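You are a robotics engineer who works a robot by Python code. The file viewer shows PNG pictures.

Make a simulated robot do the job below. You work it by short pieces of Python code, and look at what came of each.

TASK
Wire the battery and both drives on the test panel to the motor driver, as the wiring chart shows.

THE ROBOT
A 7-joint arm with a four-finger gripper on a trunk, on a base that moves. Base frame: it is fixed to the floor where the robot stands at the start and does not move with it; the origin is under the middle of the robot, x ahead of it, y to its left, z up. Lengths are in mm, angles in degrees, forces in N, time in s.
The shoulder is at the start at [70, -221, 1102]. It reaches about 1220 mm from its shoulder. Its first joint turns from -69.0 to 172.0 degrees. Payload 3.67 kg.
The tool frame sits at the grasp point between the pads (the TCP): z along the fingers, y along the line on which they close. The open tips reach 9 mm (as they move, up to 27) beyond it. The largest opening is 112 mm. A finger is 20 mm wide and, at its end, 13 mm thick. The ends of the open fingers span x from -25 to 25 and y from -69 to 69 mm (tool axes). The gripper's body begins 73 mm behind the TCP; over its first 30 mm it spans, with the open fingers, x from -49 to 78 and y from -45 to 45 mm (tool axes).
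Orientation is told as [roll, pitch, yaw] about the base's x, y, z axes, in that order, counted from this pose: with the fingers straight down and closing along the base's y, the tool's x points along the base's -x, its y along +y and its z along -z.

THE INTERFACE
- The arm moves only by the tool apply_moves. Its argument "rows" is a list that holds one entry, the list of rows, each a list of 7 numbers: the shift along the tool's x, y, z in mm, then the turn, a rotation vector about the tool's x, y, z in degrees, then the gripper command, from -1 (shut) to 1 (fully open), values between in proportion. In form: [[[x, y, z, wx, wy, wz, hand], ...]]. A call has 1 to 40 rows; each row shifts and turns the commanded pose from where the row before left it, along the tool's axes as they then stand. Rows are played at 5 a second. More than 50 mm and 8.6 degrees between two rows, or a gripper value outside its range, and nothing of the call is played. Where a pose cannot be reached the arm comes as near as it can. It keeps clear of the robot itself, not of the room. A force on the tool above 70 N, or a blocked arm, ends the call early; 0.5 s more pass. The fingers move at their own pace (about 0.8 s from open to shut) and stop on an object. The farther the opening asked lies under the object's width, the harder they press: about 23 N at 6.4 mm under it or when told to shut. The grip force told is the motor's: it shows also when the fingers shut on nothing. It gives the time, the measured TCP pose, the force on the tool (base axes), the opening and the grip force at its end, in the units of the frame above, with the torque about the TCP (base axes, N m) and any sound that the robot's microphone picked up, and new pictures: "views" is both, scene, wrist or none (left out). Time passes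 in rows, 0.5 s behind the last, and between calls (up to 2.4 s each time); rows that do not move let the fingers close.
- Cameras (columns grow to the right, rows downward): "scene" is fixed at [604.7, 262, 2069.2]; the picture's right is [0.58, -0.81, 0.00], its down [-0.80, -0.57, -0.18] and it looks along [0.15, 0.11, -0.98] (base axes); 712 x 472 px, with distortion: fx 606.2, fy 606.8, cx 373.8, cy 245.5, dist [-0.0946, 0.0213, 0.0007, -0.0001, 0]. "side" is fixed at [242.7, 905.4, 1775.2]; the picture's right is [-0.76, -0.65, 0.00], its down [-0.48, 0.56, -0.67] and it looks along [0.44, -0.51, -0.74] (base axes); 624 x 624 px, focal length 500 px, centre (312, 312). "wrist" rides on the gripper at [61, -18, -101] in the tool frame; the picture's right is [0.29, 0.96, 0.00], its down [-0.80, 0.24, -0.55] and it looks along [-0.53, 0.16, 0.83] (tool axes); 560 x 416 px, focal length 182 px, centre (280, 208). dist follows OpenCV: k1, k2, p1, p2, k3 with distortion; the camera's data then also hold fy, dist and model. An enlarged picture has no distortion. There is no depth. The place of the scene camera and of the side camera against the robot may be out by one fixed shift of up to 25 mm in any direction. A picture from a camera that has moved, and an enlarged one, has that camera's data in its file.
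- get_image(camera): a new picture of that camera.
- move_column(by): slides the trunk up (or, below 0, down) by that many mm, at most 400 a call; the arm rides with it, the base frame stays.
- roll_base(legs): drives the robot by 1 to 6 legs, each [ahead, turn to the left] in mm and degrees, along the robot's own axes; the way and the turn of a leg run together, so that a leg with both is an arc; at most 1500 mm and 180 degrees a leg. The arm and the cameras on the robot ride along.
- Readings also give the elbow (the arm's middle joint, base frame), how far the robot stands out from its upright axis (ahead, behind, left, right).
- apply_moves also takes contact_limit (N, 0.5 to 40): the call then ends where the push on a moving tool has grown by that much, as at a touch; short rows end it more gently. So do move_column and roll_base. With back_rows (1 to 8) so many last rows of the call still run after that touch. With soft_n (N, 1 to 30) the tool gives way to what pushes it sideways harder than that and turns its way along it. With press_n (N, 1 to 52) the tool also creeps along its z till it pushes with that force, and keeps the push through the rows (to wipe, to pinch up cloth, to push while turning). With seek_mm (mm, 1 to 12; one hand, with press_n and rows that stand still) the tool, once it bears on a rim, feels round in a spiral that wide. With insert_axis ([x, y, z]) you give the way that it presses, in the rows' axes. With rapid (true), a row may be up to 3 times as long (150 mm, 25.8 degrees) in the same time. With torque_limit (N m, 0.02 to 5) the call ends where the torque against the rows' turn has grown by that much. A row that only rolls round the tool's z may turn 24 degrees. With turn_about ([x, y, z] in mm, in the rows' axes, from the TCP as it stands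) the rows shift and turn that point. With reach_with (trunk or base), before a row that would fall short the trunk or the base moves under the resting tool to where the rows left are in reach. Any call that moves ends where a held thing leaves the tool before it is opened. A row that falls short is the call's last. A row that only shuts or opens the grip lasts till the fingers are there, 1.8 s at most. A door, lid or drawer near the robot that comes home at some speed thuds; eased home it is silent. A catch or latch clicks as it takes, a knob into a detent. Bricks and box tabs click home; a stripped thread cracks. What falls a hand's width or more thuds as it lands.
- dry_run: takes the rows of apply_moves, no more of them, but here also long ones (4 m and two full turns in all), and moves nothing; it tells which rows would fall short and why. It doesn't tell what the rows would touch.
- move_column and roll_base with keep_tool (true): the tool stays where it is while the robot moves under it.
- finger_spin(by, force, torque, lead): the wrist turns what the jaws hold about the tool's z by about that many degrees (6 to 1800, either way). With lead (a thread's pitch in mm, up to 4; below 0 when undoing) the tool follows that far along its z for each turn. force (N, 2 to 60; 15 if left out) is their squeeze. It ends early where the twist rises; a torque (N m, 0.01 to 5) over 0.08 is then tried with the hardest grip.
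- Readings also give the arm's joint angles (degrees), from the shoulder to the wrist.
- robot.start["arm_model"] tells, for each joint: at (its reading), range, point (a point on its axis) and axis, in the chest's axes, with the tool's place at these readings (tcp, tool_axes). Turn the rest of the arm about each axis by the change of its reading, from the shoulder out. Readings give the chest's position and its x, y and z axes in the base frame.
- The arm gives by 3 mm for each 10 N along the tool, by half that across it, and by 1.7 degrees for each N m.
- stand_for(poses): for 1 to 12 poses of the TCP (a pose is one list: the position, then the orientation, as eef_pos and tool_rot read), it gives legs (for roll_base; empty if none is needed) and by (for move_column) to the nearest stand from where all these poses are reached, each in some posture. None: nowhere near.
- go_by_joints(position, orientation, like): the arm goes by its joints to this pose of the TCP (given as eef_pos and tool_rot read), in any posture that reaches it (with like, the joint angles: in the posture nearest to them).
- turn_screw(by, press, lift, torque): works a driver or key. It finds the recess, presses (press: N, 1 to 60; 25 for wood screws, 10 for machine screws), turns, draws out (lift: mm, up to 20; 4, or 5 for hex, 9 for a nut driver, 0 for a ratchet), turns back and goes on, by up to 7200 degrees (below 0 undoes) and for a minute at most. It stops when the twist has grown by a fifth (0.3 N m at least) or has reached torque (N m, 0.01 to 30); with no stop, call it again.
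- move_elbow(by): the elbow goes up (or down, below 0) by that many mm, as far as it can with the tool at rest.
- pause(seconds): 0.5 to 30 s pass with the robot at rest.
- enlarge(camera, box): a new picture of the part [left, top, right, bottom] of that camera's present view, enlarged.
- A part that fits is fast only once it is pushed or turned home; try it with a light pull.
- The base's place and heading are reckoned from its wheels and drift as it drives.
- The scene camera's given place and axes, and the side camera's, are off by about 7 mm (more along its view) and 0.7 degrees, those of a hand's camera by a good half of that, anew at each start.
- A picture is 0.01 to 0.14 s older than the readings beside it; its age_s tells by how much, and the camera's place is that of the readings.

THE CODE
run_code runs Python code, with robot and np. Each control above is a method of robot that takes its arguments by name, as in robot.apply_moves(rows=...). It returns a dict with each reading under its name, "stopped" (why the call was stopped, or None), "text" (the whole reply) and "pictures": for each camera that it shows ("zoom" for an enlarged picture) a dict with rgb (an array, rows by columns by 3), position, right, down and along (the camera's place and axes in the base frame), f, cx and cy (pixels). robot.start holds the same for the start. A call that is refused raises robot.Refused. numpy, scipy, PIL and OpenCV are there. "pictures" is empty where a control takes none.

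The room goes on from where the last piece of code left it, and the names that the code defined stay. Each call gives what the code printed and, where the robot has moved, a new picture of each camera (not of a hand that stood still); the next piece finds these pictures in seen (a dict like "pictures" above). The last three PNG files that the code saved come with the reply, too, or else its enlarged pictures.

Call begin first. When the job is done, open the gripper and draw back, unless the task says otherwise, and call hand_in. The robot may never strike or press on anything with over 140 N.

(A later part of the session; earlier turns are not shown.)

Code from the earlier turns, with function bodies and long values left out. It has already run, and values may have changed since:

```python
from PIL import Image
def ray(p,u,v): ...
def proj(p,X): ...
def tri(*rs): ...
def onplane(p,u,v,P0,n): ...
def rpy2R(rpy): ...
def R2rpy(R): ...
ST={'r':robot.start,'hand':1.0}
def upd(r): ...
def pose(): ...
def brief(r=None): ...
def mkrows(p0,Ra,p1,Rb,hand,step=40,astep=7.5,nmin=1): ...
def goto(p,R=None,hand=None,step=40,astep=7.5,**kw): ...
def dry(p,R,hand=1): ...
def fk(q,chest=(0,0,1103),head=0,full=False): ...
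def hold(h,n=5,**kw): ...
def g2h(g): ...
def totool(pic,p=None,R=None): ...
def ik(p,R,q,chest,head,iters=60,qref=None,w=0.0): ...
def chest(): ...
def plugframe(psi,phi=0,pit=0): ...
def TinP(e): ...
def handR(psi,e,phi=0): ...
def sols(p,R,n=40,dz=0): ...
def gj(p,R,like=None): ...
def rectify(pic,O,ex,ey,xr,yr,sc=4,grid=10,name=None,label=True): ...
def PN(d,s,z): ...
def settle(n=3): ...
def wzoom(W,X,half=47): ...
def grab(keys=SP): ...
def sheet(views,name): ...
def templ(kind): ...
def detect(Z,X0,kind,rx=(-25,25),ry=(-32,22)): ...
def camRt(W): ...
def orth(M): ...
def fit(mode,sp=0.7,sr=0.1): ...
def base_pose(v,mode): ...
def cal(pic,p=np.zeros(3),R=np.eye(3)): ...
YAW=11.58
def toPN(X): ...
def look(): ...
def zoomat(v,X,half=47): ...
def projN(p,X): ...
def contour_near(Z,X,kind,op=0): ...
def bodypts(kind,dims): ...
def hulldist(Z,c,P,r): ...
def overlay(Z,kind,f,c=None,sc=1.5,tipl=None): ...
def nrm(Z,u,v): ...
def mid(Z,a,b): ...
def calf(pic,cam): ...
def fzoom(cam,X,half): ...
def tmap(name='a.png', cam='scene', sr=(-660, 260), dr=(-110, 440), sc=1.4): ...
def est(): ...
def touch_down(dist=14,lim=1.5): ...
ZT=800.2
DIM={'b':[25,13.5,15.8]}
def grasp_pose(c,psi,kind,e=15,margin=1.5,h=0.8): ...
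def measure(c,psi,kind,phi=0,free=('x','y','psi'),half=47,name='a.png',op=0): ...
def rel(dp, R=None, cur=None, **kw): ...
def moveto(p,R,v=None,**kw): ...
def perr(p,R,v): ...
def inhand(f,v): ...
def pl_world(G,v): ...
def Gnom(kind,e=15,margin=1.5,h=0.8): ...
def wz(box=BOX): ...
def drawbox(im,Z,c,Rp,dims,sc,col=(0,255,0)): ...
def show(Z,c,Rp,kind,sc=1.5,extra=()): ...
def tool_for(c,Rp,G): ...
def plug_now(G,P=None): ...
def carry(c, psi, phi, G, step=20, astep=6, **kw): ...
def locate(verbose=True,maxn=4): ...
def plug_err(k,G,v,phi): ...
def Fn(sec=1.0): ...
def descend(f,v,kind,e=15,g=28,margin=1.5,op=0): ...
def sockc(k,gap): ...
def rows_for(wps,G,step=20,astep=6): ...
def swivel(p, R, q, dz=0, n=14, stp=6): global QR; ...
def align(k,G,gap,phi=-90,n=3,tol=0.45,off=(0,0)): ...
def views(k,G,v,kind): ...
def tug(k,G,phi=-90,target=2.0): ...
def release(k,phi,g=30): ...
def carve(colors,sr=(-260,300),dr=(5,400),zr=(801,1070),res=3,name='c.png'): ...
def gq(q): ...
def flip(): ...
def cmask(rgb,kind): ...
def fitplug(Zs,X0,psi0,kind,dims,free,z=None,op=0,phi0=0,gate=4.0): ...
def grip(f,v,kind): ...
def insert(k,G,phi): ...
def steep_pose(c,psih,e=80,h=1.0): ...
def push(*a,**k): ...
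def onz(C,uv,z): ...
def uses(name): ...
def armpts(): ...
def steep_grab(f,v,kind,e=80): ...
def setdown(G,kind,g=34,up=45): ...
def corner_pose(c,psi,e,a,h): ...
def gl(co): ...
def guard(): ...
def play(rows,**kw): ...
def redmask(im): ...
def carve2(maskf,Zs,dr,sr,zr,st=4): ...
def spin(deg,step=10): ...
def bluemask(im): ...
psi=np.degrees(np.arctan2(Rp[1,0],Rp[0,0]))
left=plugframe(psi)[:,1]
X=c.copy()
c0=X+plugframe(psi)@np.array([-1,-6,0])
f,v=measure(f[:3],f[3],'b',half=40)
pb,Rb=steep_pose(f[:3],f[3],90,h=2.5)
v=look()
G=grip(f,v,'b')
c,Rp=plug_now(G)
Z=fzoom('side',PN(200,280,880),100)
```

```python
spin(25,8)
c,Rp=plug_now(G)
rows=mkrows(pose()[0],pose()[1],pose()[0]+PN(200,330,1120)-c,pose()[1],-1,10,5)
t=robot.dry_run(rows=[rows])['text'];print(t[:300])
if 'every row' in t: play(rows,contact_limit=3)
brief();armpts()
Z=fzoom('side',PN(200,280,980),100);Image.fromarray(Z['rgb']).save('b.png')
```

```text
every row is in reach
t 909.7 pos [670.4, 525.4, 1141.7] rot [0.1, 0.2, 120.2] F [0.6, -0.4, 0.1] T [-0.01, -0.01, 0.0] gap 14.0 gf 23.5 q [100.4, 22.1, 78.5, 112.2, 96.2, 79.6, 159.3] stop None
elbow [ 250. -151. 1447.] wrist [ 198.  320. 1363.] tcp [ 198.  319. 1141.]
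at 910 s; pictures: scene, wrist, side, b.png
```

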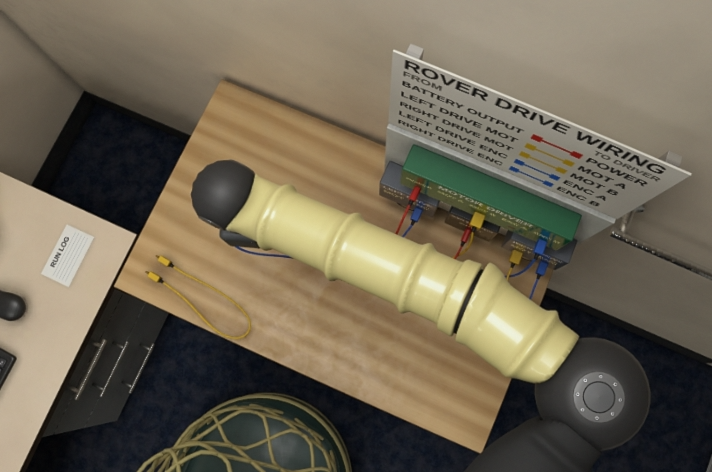

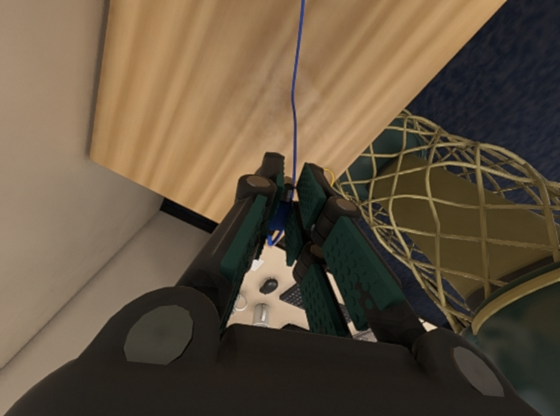

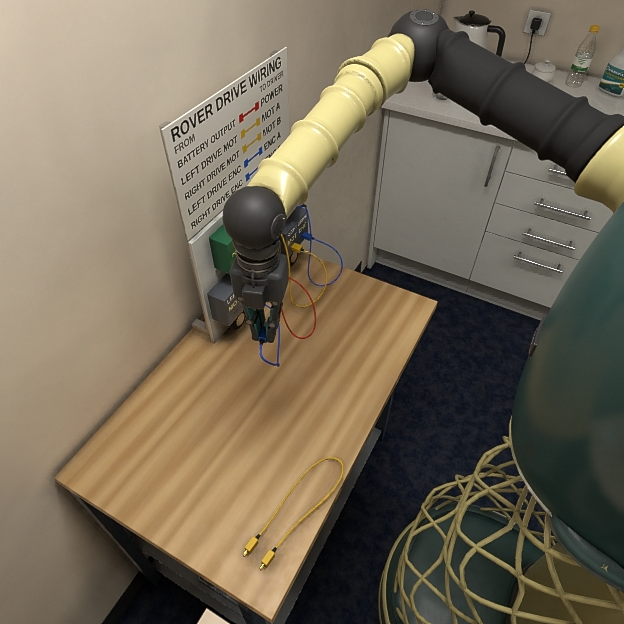

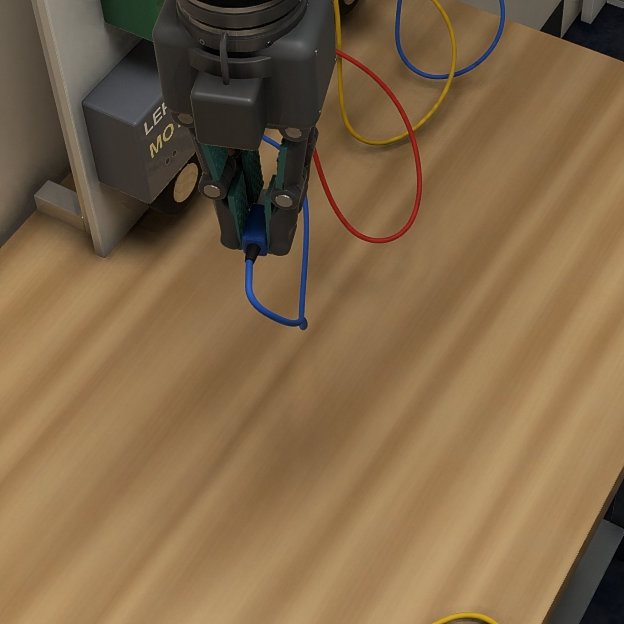

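```python
c,Rp=plug_now(G)
spin(-140,10)
rel([0,0,-60],step=15)
spin(-130,8);brief()
Z=fzoom('side',PN(200,280,960),100);Image.fromarray(Z['rgb']).save('a.png')
print(ST['r']["joints allow a turn about the tool's z of"])
c,Rp=plug_now(G);print(np.degrees(np.arctan2(Rp[1,0],Rp[0,0]))-YAW)
```

```text
Traceback (most recent call last):
  File "code144", line 2, in <module>
    spin(-140,10)
    ~~~~^^^^^^^^^
  File "code126", line 7, in spin
    return play([[*map(float,d),0,0,deg/n,-1]]*n,contact_limit=3)
  File "code118", line 11, in play
    guard();return _play_inner(rows,**kw)
                   ~~~~~~~~~~~^^^^^^^^^^^
  File "code86", line 5, in play
    r=upd(robot.apply_moves(rows=[rows[i:i+40]],**kw));ST['hand']=rows[min(i+39,len(rows)-1)][6]
          ~~~~~~~~~~~~~~~~~^^^^^^^^^^^^^^^^^^^^^^^^^^
Refused: row 1 steps farther than a row can; nothing moved
at 910 s; pictures: scene, wrist, side
```

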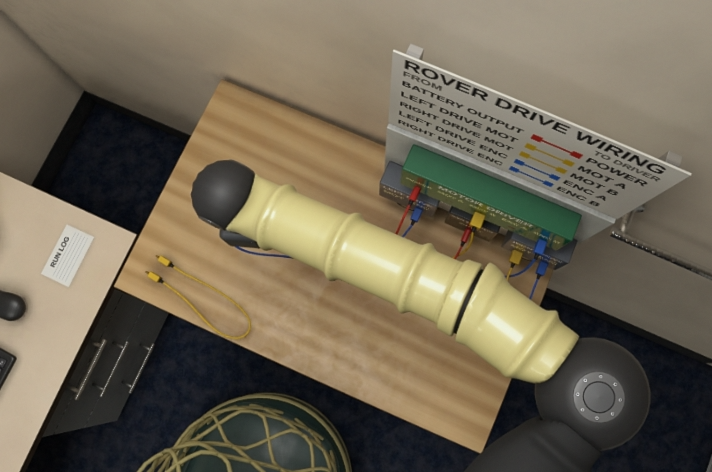

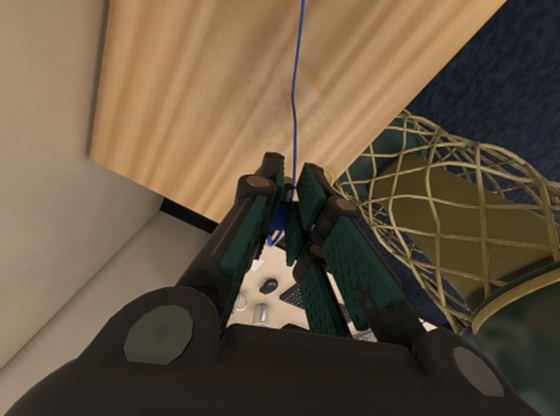

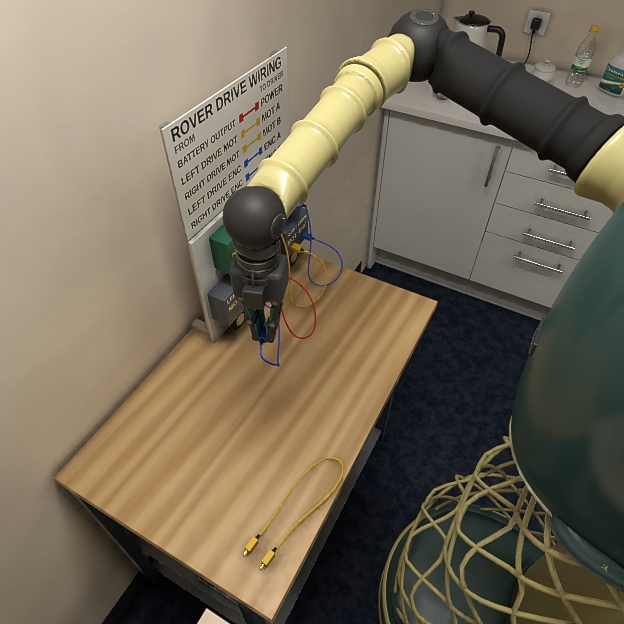

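```python
spin(-140,8)
rel([0,0,-60],step=15)
spin(-140,8);brief()
Z=fzoom('side',PN(200,280,960),100);Image.fromarray(Z['rgb']).save('a.png')
print(ST['r']["joints allow a turn about the tool's z of"])
c,Rp=plug_now(G);print(np.degrees(np.arctan2(Rp[1,0],Rp[0,0]))-YAW)
```

```text
t 919.2 pos [654.2, 527.3, 1080.9] rot [-0.2, 0.1, 40.4] F [0.5, 0.5, -0.4] T [-0.04, -0.01, 0.0] gap 14.8 gf 23.5 q [94.6, 21.5, 77.9, 113.3, 89.8, 79.0, -117.8] stop None
[290.0, -50.0]
-151.18055321050474
at 919 s; pictures: scene, wrist, side, a.png
```

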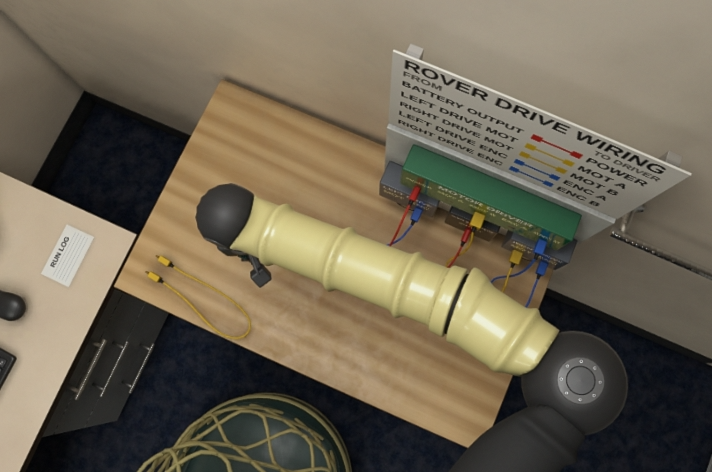

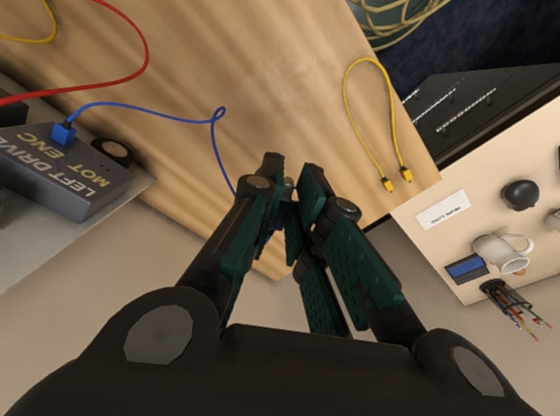

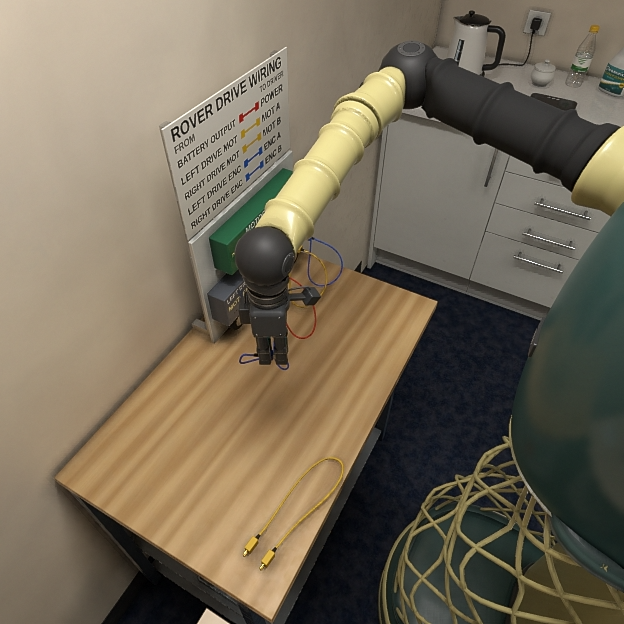

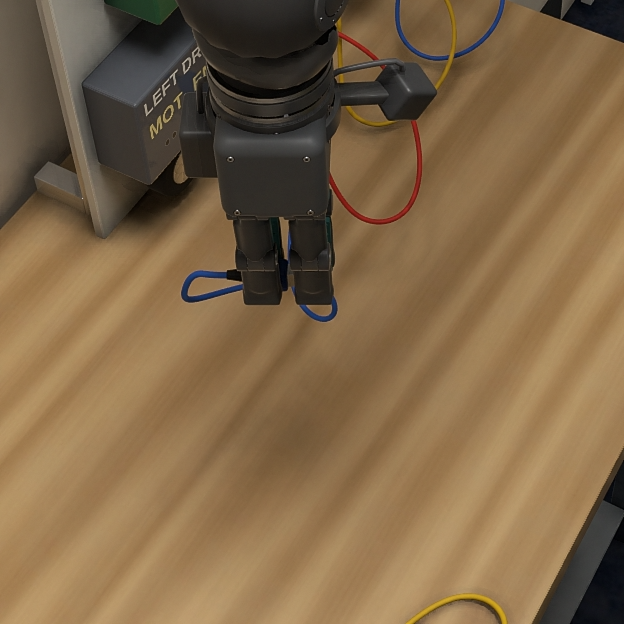

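```python
spin(138,8)
c,Rp=plug_now(G);psi=np.degrees(np.arctan2(Rp[1,0],Rp[0,0]));print(psi-YAW)
rows=rows_for([(PN(190,400,ZT+110),psi,0),(PN(180,465,ZT+15),psi,0)],G,step=12,astep=4)
t=robot.dry_run(rows=[rows])['text'];print(t[:300])
play(rows,contact_limit=3);brief()
CB=setdown(G,'b',g=40,up=45);brief()
Image.fromarray(robot.enlarge(camera='wrist',box=[200,140,380,300])['pictures']['zoom']['rgb']).save('b.png')
```

```text
70.71944679300856
every row is in reach
t 935.2 pos [661.8, 688.6, 834.1] rot [0.3, -0.3, -97.7] F [-1.0, 0.0, 0.4] T [0.0, 0.02, 0.01] gap 13.8 gf 23.0 q [76.3, 0.6, 69.9, 83.2, 77.8, 69.0, 16.0] stop None
set at [179.41 467.28 808.71]
t 939.0 pos [661.9, 684.4, 872.9] rot [0.3, -0.3, -97.7] F [1.7, -0.3, -0.5] T [0.06, 0.0, 0.03] gap 39.8 gf 0.1 q [79.0, 1.7, 71.1, 86.3, 79.6, 70.7, 17.0] stop None
at 939 s; pictures: scene, wrist, side, b.png
```

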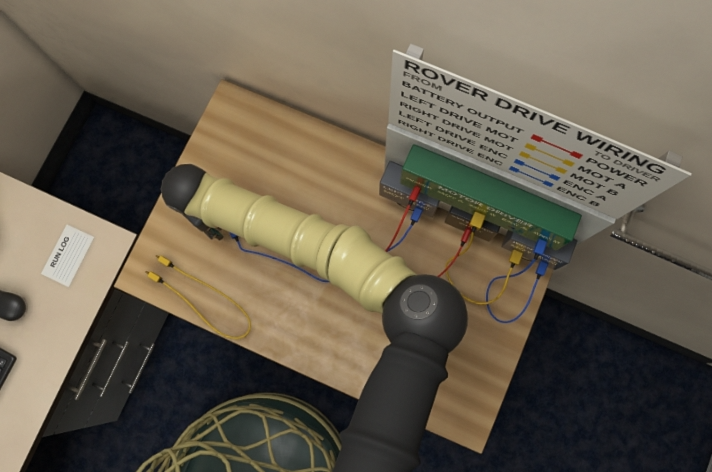

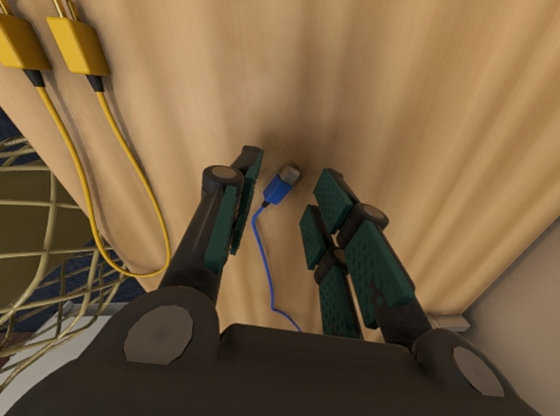

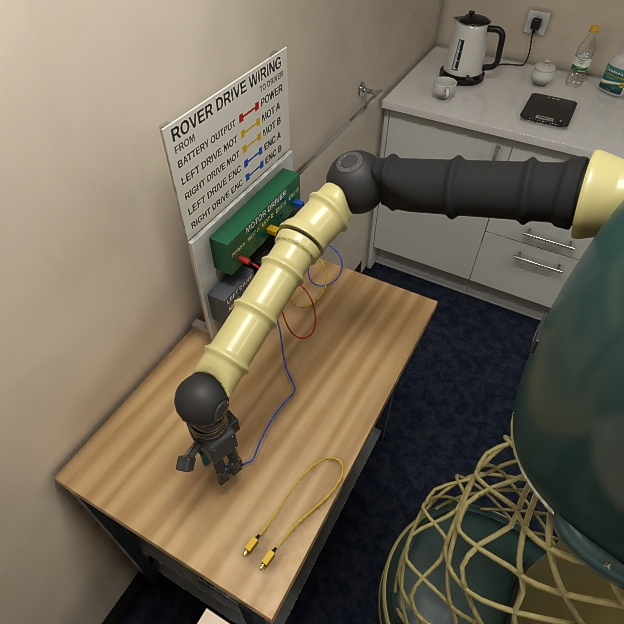

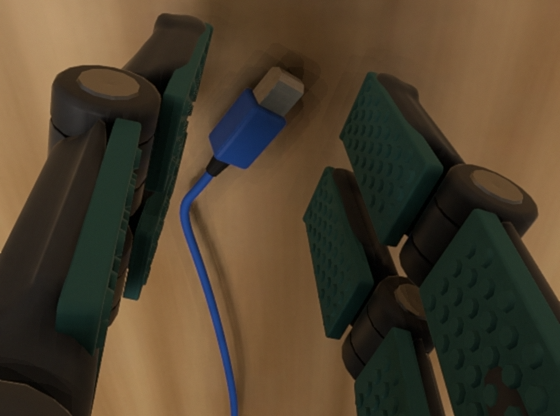

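```python
v=look()
X=onz(v['Wc'],(277,190),ZT+9);X2=onz(v['Wc'],(290,173),ZT+9);psi=np.degrees(np.arctan2(*(X2-X)[[1,0]]));print(toPN(X),psi-YAW)
pb,Rb=grasp_pose(X,psi,'bf',e=25);pb=pb+[0,0,30]
pa,Ra=pose();rows=mkrows(pa,Ra,pb+[0,0,25],handR(psi,50,0),g2h(34),10,4)+mkrows(pb+[0,0,25],handR(psi,50,0),pb,Rb,g2h(34),10,4)
t=robot.dry_run(rows=[rows])['text'];print(t[:300])
play(rows,contact_limit=5);brief();armpts()
v=look();Z=zoomat(v,X,47);Image.fromarray(show(Z,X,plugframe(psi),'bf')).save('a.png')
Z=fzoom('side',X,30);Image.fromarray(Z['rgb']).save('b.png')
```

```text
[181.82 457.17 809.2 ] 52.59319399796357
every row is in reach
t 943.5 pos [648.3, 645.5, 866.3] rot [0.2, 65.2, -115.2] F [0.5, -0.2, 0.3] T [-0.01, -0.02, 0.03] gap 33.9 gf 0.0 q [48.9, 26.4, 85.9, 108.0, -10.7, 35.5, 67.9] stop None
elbow [ 377. -188. 1055.] wrist [316. 280. 960.] tcp [195. 440. 867.]
at 944 s; pictures: scene, wrist, side, a.png, b.png
```

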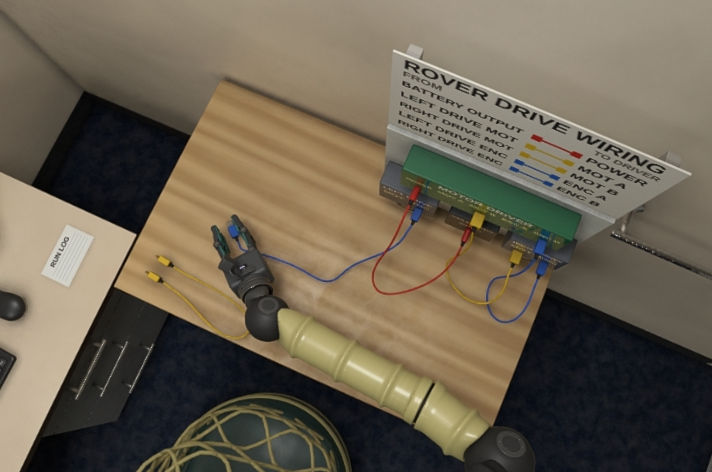

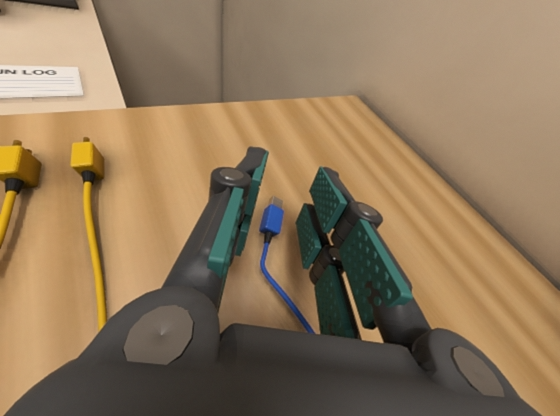

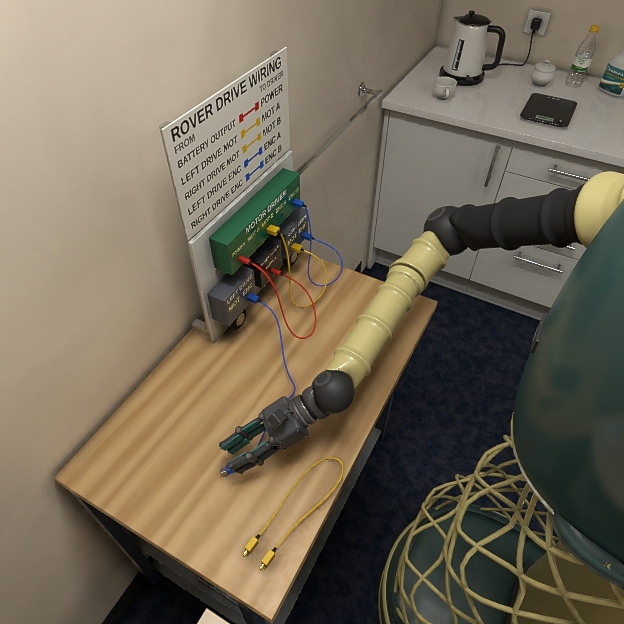

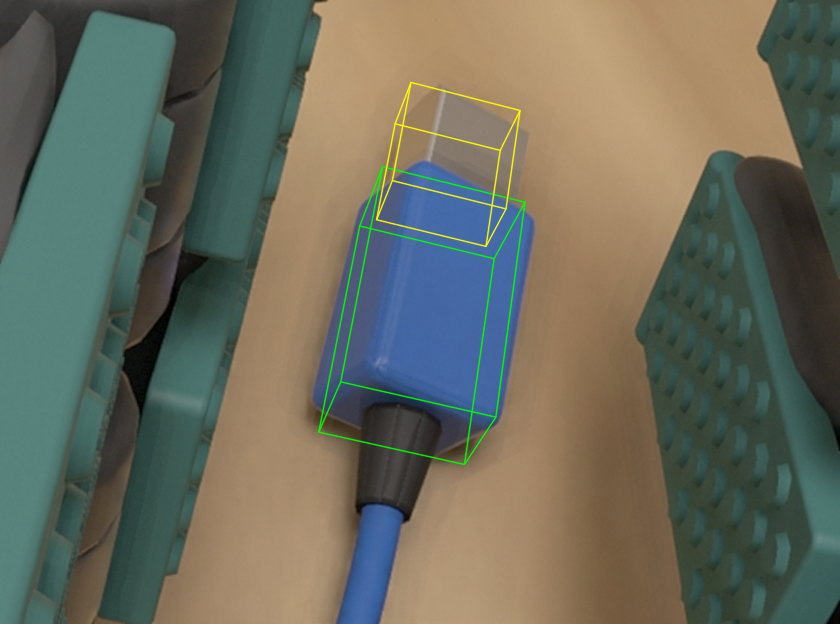

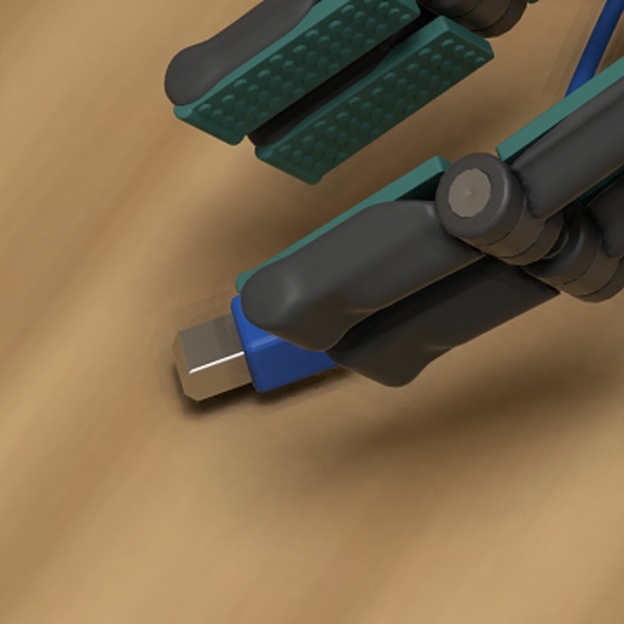

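```python
f,v=measure(X+plugframe(psi)@np.array([0,-0.5,0]),psi,'bf',phi=30,free=('x','y','psi','phi'),half=40)
print(toPN(f[:3]),f[3]-YAW,f[4])
```

```text
plug [659.48 666.36 809.2   61.78  22.98   0.  ] err 0.07
[180.44 458.48 809.2 ] 50.20035630116774 22.981258105398116
at 945 s; pictures: scene, wrist, side, a.png
```

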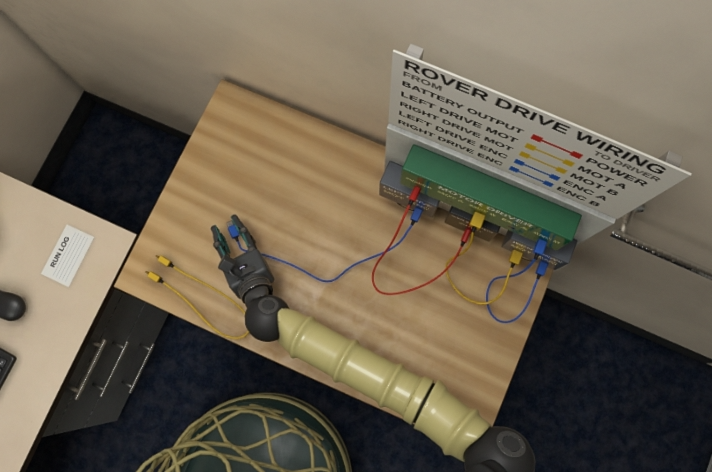

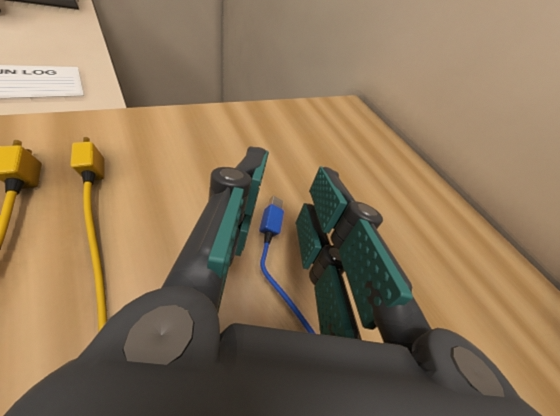

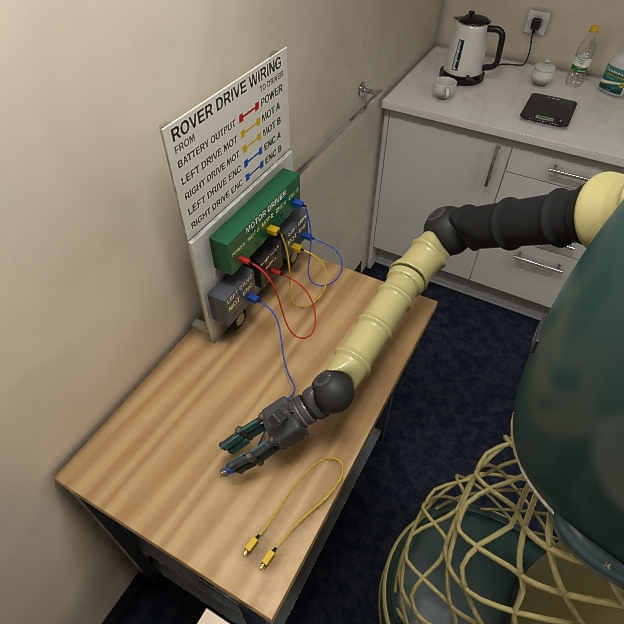

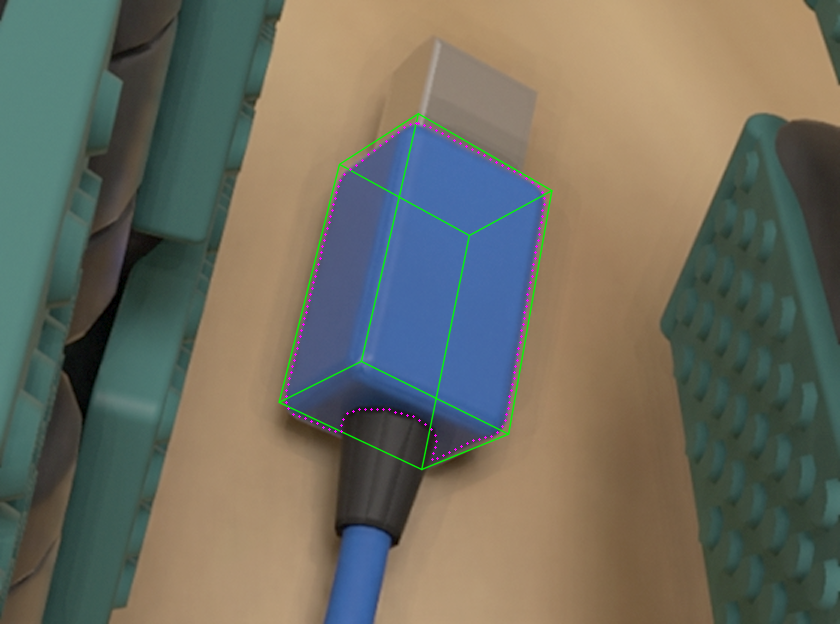

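```python
def meas2(f,kind,half=40):
    c_=np.array(f[:3]);ph=np.radians(f[4]);c_[2]=ZT+DIM[kind][1]/2*abs(np.sin(ph))+DIM[kind][2]/2*np.cos(ph)-0.6*abs(np.sin(2*ph))
    return measure(c_,f[3],kind,phi=f[4],free=('x','y','psi','phi'),half=half)
f,v=meas2(f,'bf')
pb,Rb=grasp_pose(f[:3],f[3],'bf',15,1.5)
moveto(pb+[0,0,14],Rb,v,step=6,astep=3,hand=g2h(32),contact_limit=4)
f,v=meas2(f,'bf')
pb,Rb=grasp_pose(f[:3],f[3],'bf',15,1.5)
moveto(pb+[0,0,3],Rb,v,step=3,astep=3,contact_limit=3)
f,v=meas2(f,'bf');pb,Rb=grasp_pose(f[:3],f[3],'bf',15,1.5);print(perr(pb,Rb,v));brief()
Z=fzoom('side',f[:3],45);Image.fromarray(Z['rgb']).save('b.png')
```

```text
plug [659.72 666.5  808.69  61.76  24.     0.  ] err 0.08
plug [659.86 666.25 808.75  61.8   21.86   0.  ] err 0.11
plug [660.41 667.   808.61  61.96  21.7    0.  ] err 0.12
(array([ 0.18,  1.02, -4.27]), array([-0.17, -0.09,  0.33]))
t 948.9 pos [650.3, 647.9, 835.6] rot [-0.6, 75.1, -119.0] F [0.1, -0.4, -0.1] T [-0.02, 0.01, 0.0] gap 32.2 gf 0.1 q [34.9, 25.5, 96.5, 102.8, -32.7, 27.8, 75.7] stop None
at 949 s; pictures: scene, wrist, side, a.png, b.png
```

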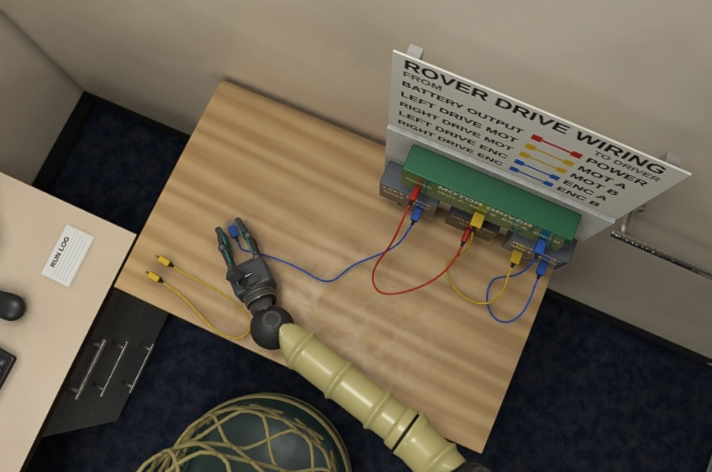

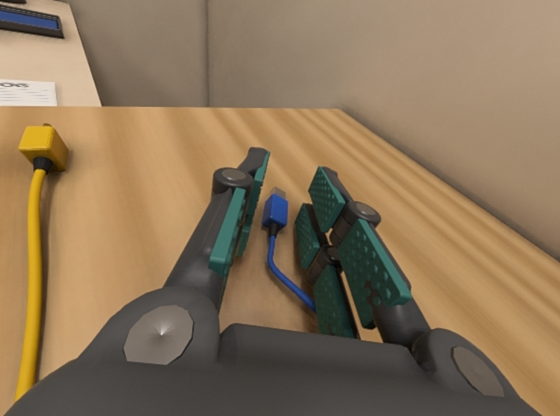

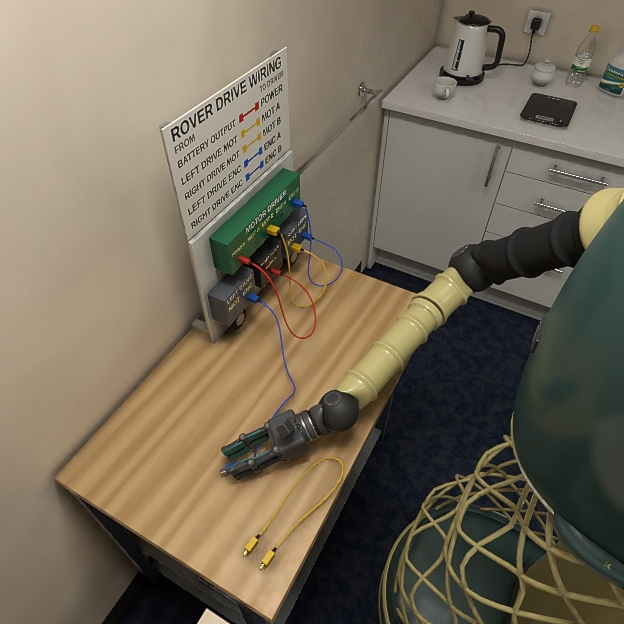

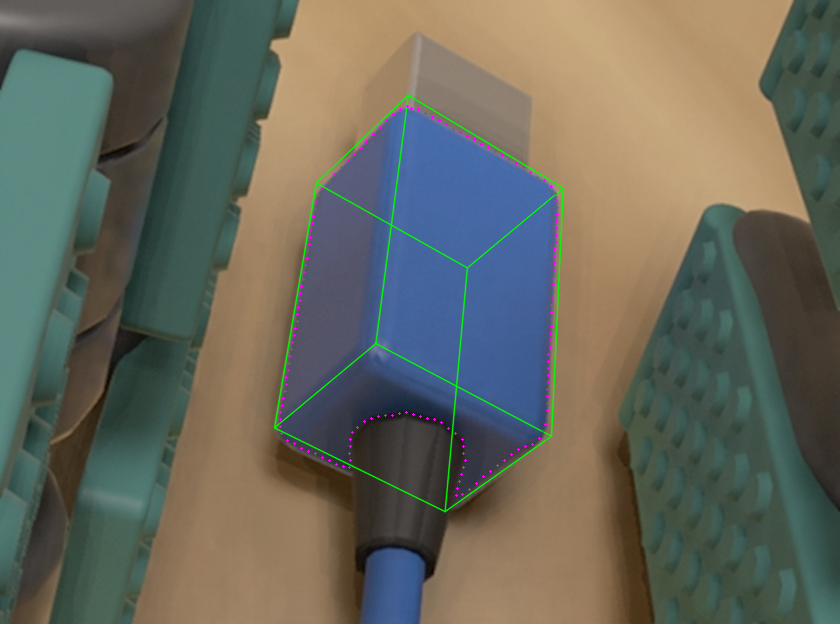

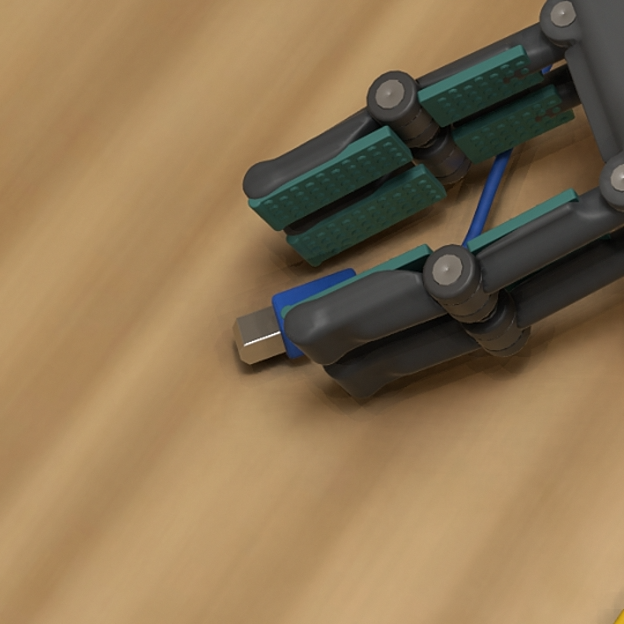

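```python
moveto(pb+[0,0,1.2],Rb,v,step=1.5,nmin=2,contact_limit=3)
f,v=meas2(f,'bf');pb,Rb=grasp_pose(f[:3],f[3],'bf',15,1.5);print(perr(pb,Rb,v));armpts()
f0=f.copy();f0[4]=0
G=grip(f0,v,'bf');print(G)
hold(-1,5);brief()
rel([0,0,25],step=5,contact_limit=4)
v=look();c,Rp=plug_now(G,v['P'])
Image.fromarray(show(zoomat(v,c,40),c,Rp,'bf')).save('a.png')
Image.fromarray(show(fzoom('side',c,30),c,Rp,'bf',1.2)).save('b.png')
```

```text
plug [659.89 666.76 808.6   61.98  21.51   0.  ] err 0.11
(array([-0.55, -1.02, -1.25]), array([ 0.2 ,  0.16, -0.12]))
elbow [ 455. -178.  979.] wrist [329. 278. 892.] tcp [193. 443. 834.]
t 952.3 pos [650.6, 649.3, 832.1] rot [0.8, 74.8, -117.1] F [-0.5, -0.5, 0.2] T [0.01, -0.03, 0.0] gap 16.4 gf 22.7 q [35.1, 25.3, 96.2, 102.2, -32.7, 27.3, 75.6] stop None
(array([-18.62,  -0.4 ,  25.44]), array([[ 0.26,  0.  ,  0.97],
       [ 0.  , -1.  ,  0.  ],
       [ 0.97,  0.  , -0.26]]))
t 953.4 pos [650.6, 649.3, 832.2] rot [0.8, 74.8, -117.1] F [0.2, -1.0, 0.1] T [-0.01, -0.02, -0.01] gap 16.4 gf 22.9 q [35.1, 25.3, 96.2, 102.2, -32.7, 27.3, 75.5] stop None
at 955 s; pictures: scene, wrist, side, a.png, b.png
```

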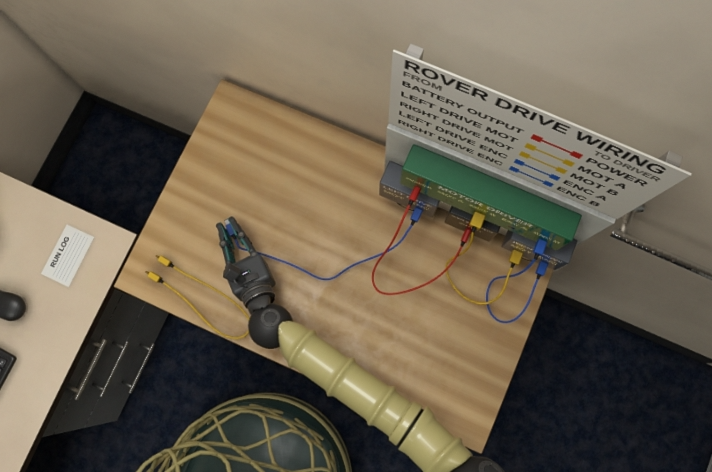

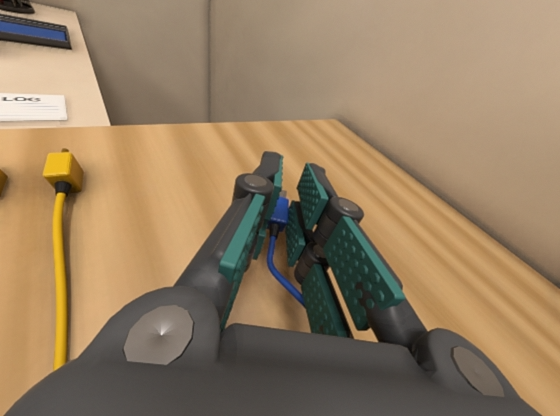

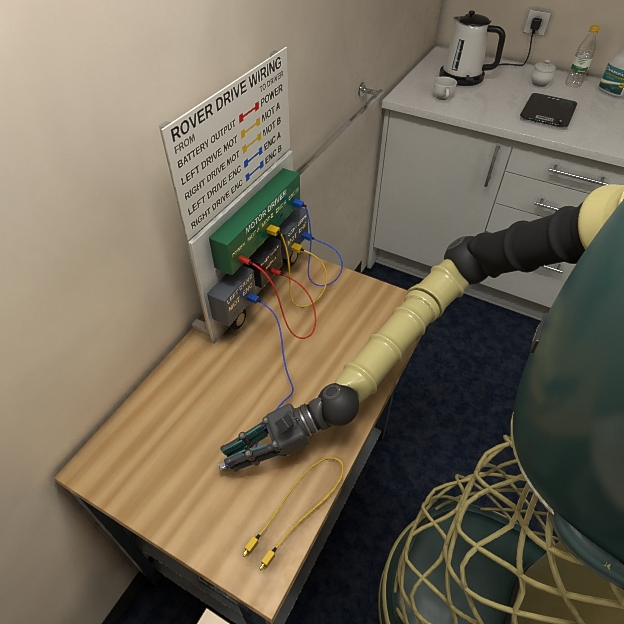

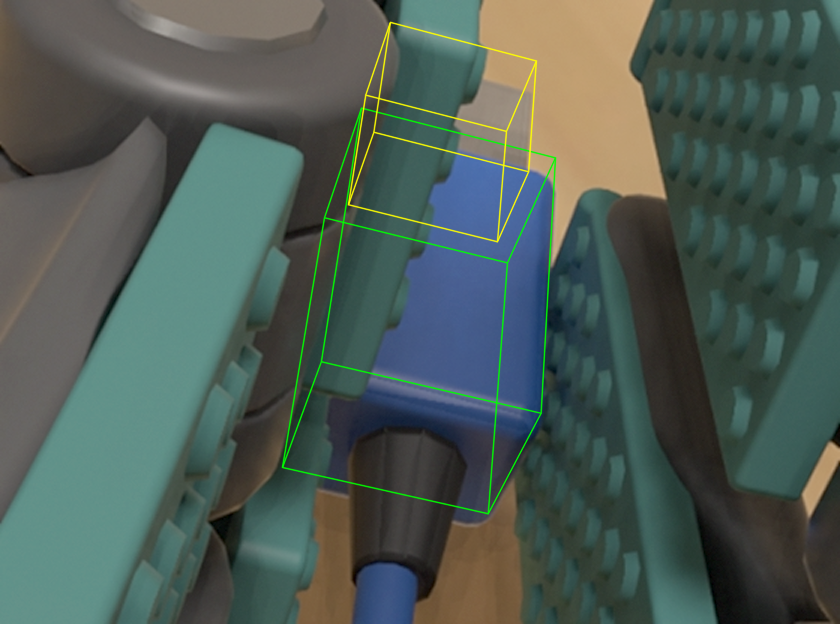

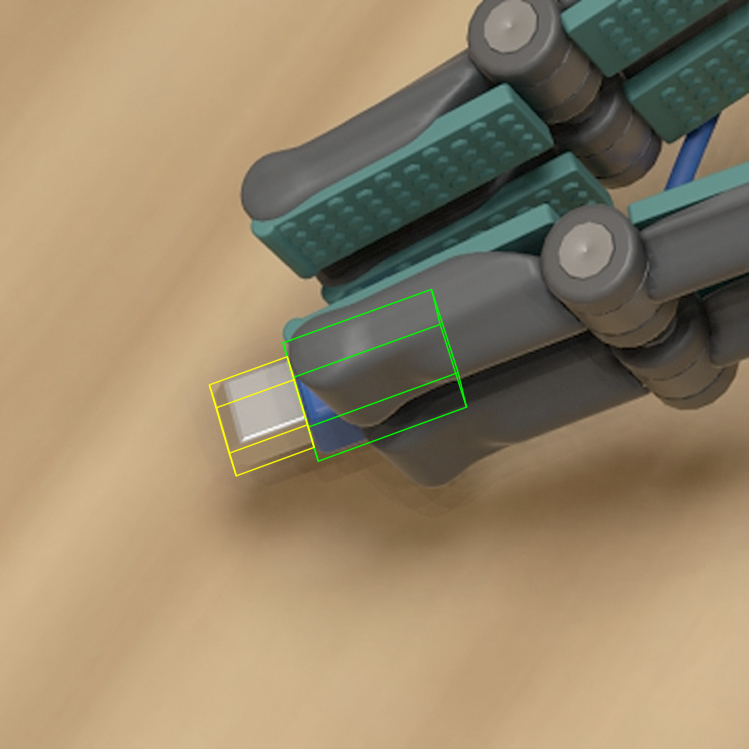

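```python
G0=G
G=(G0[0]-1.7*G0[1][:,2],G0[1])
c,Rp=plug_now(G,v['P'])
Z=zoomat(v,c,40)
cn=contour_near(Z,c,'bf',0)
P_,r_=bodypts('bf',DIM['bf'])
for dz in [-1,-0.5,0,0.5,1]:
    d_=hulldist(Z,cn,P_@Rp.T+c+Rp[:,2]*dz,r_);print(dz,np.mean(np.abs(d_)<0.25).round(2))
Image.fromarray(show(Z,c,Rp,'bf')).save('a.png')
wps=[(PN(190,400,930),YAW+45,0),(PN(215,250,1000),YAW+25,0),(PN(215,100,1040),YAW+10,0),(PN(190,-30,1045),YAW,0),(sockc('ENCA',100),YAW,0),(sockc('ENCA',35),YAW,0)]
rows=rows_for(wps,G,step=25,astep=6);print(len(rows))
print(robot.dry_run(rows=[rows])['text'][:500])
```

```text
-1 0.03
-0.5 0.04
0 0.03
0.5 0.09
1 0.03
32
every row is in reach
at 955 s; pictures: scene, wrist, side, a.png
```

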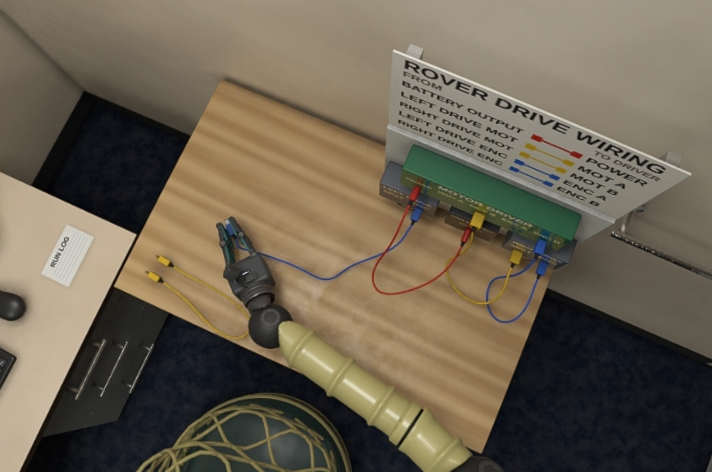

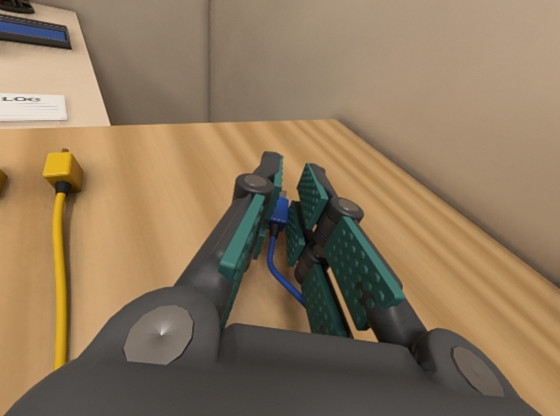

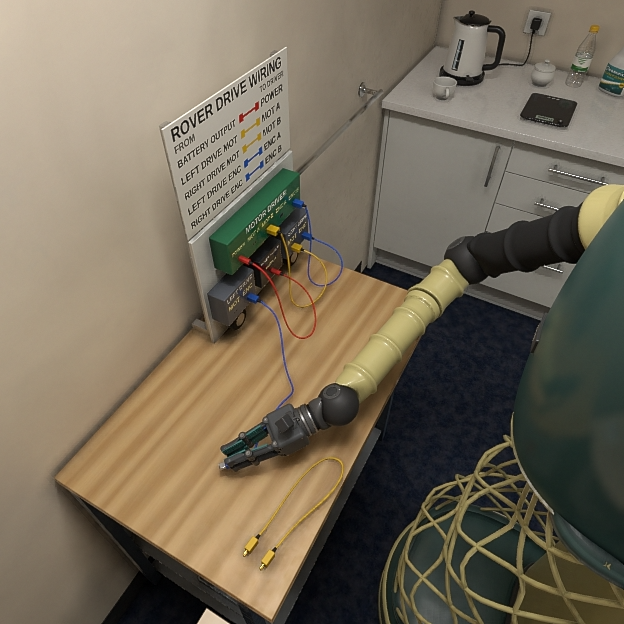

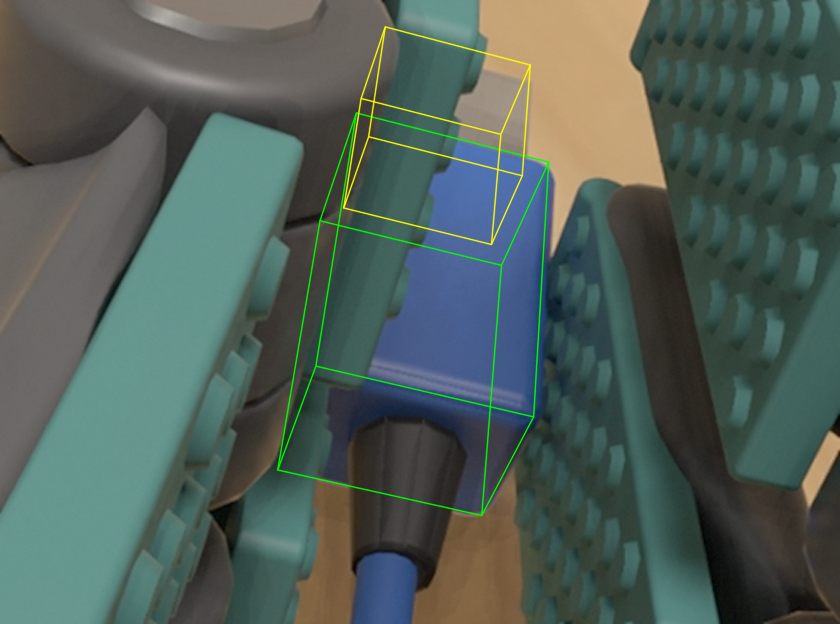

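```python
G=(G0[0]-1.5*G0[1][:,2]+np.array([0,0.45,0]),G0[1])
rows=rows_for(wps[:2],G,step=20,astep=5)
play(rows);brief();armpts()
Z=fzoom('side',PN(130,120,930),120);Image.fromarray(Z['rgb']).save('a.png')
rows=rows_for(wps[2:4],G,step=8,astep=3)
play(rows,contact_limit=3);brief();armpts()
Z=fzoom('side',PN(110,40,930),110);Image.fromarray(Z['rgb']).save('b.png')
```

```text
t 958.8 pos [652.5, 443.1, 1026.5] rot [-0.1, 74.6, -143.4] F [0.1, -0.5, 0.4] T [-0.01, -0.01, 0.02] gap 16.4 gf 22.8 q [36.1, 44.0, 101.3, 135.1, -25.2, 62.2, 74.5] stop None
elbow [ 498. -323. 1062.] wrist [ 424.  152. 1086.] tcp [ 231.  243. 1027.]
t 971.1 pos [727.5, 182.1, 1070.6] rot [-0.2, 75.0, -168.8] F [-0.1, 0.2, -0.3] T [-0.01, -0.01, 0.02] gap 16.4 gf 23.4 q [31.9, 69.8, 111.4, 141.2, -24.4, 68.7, 91.4] stop None
elbow [ 617. -464. 1207.] wrist [ 424.  -29. 1129.] tcp [ 210.  -30. 1072.]
at 971 s; pictures: scene, wrist, side, a.png, b.png
```

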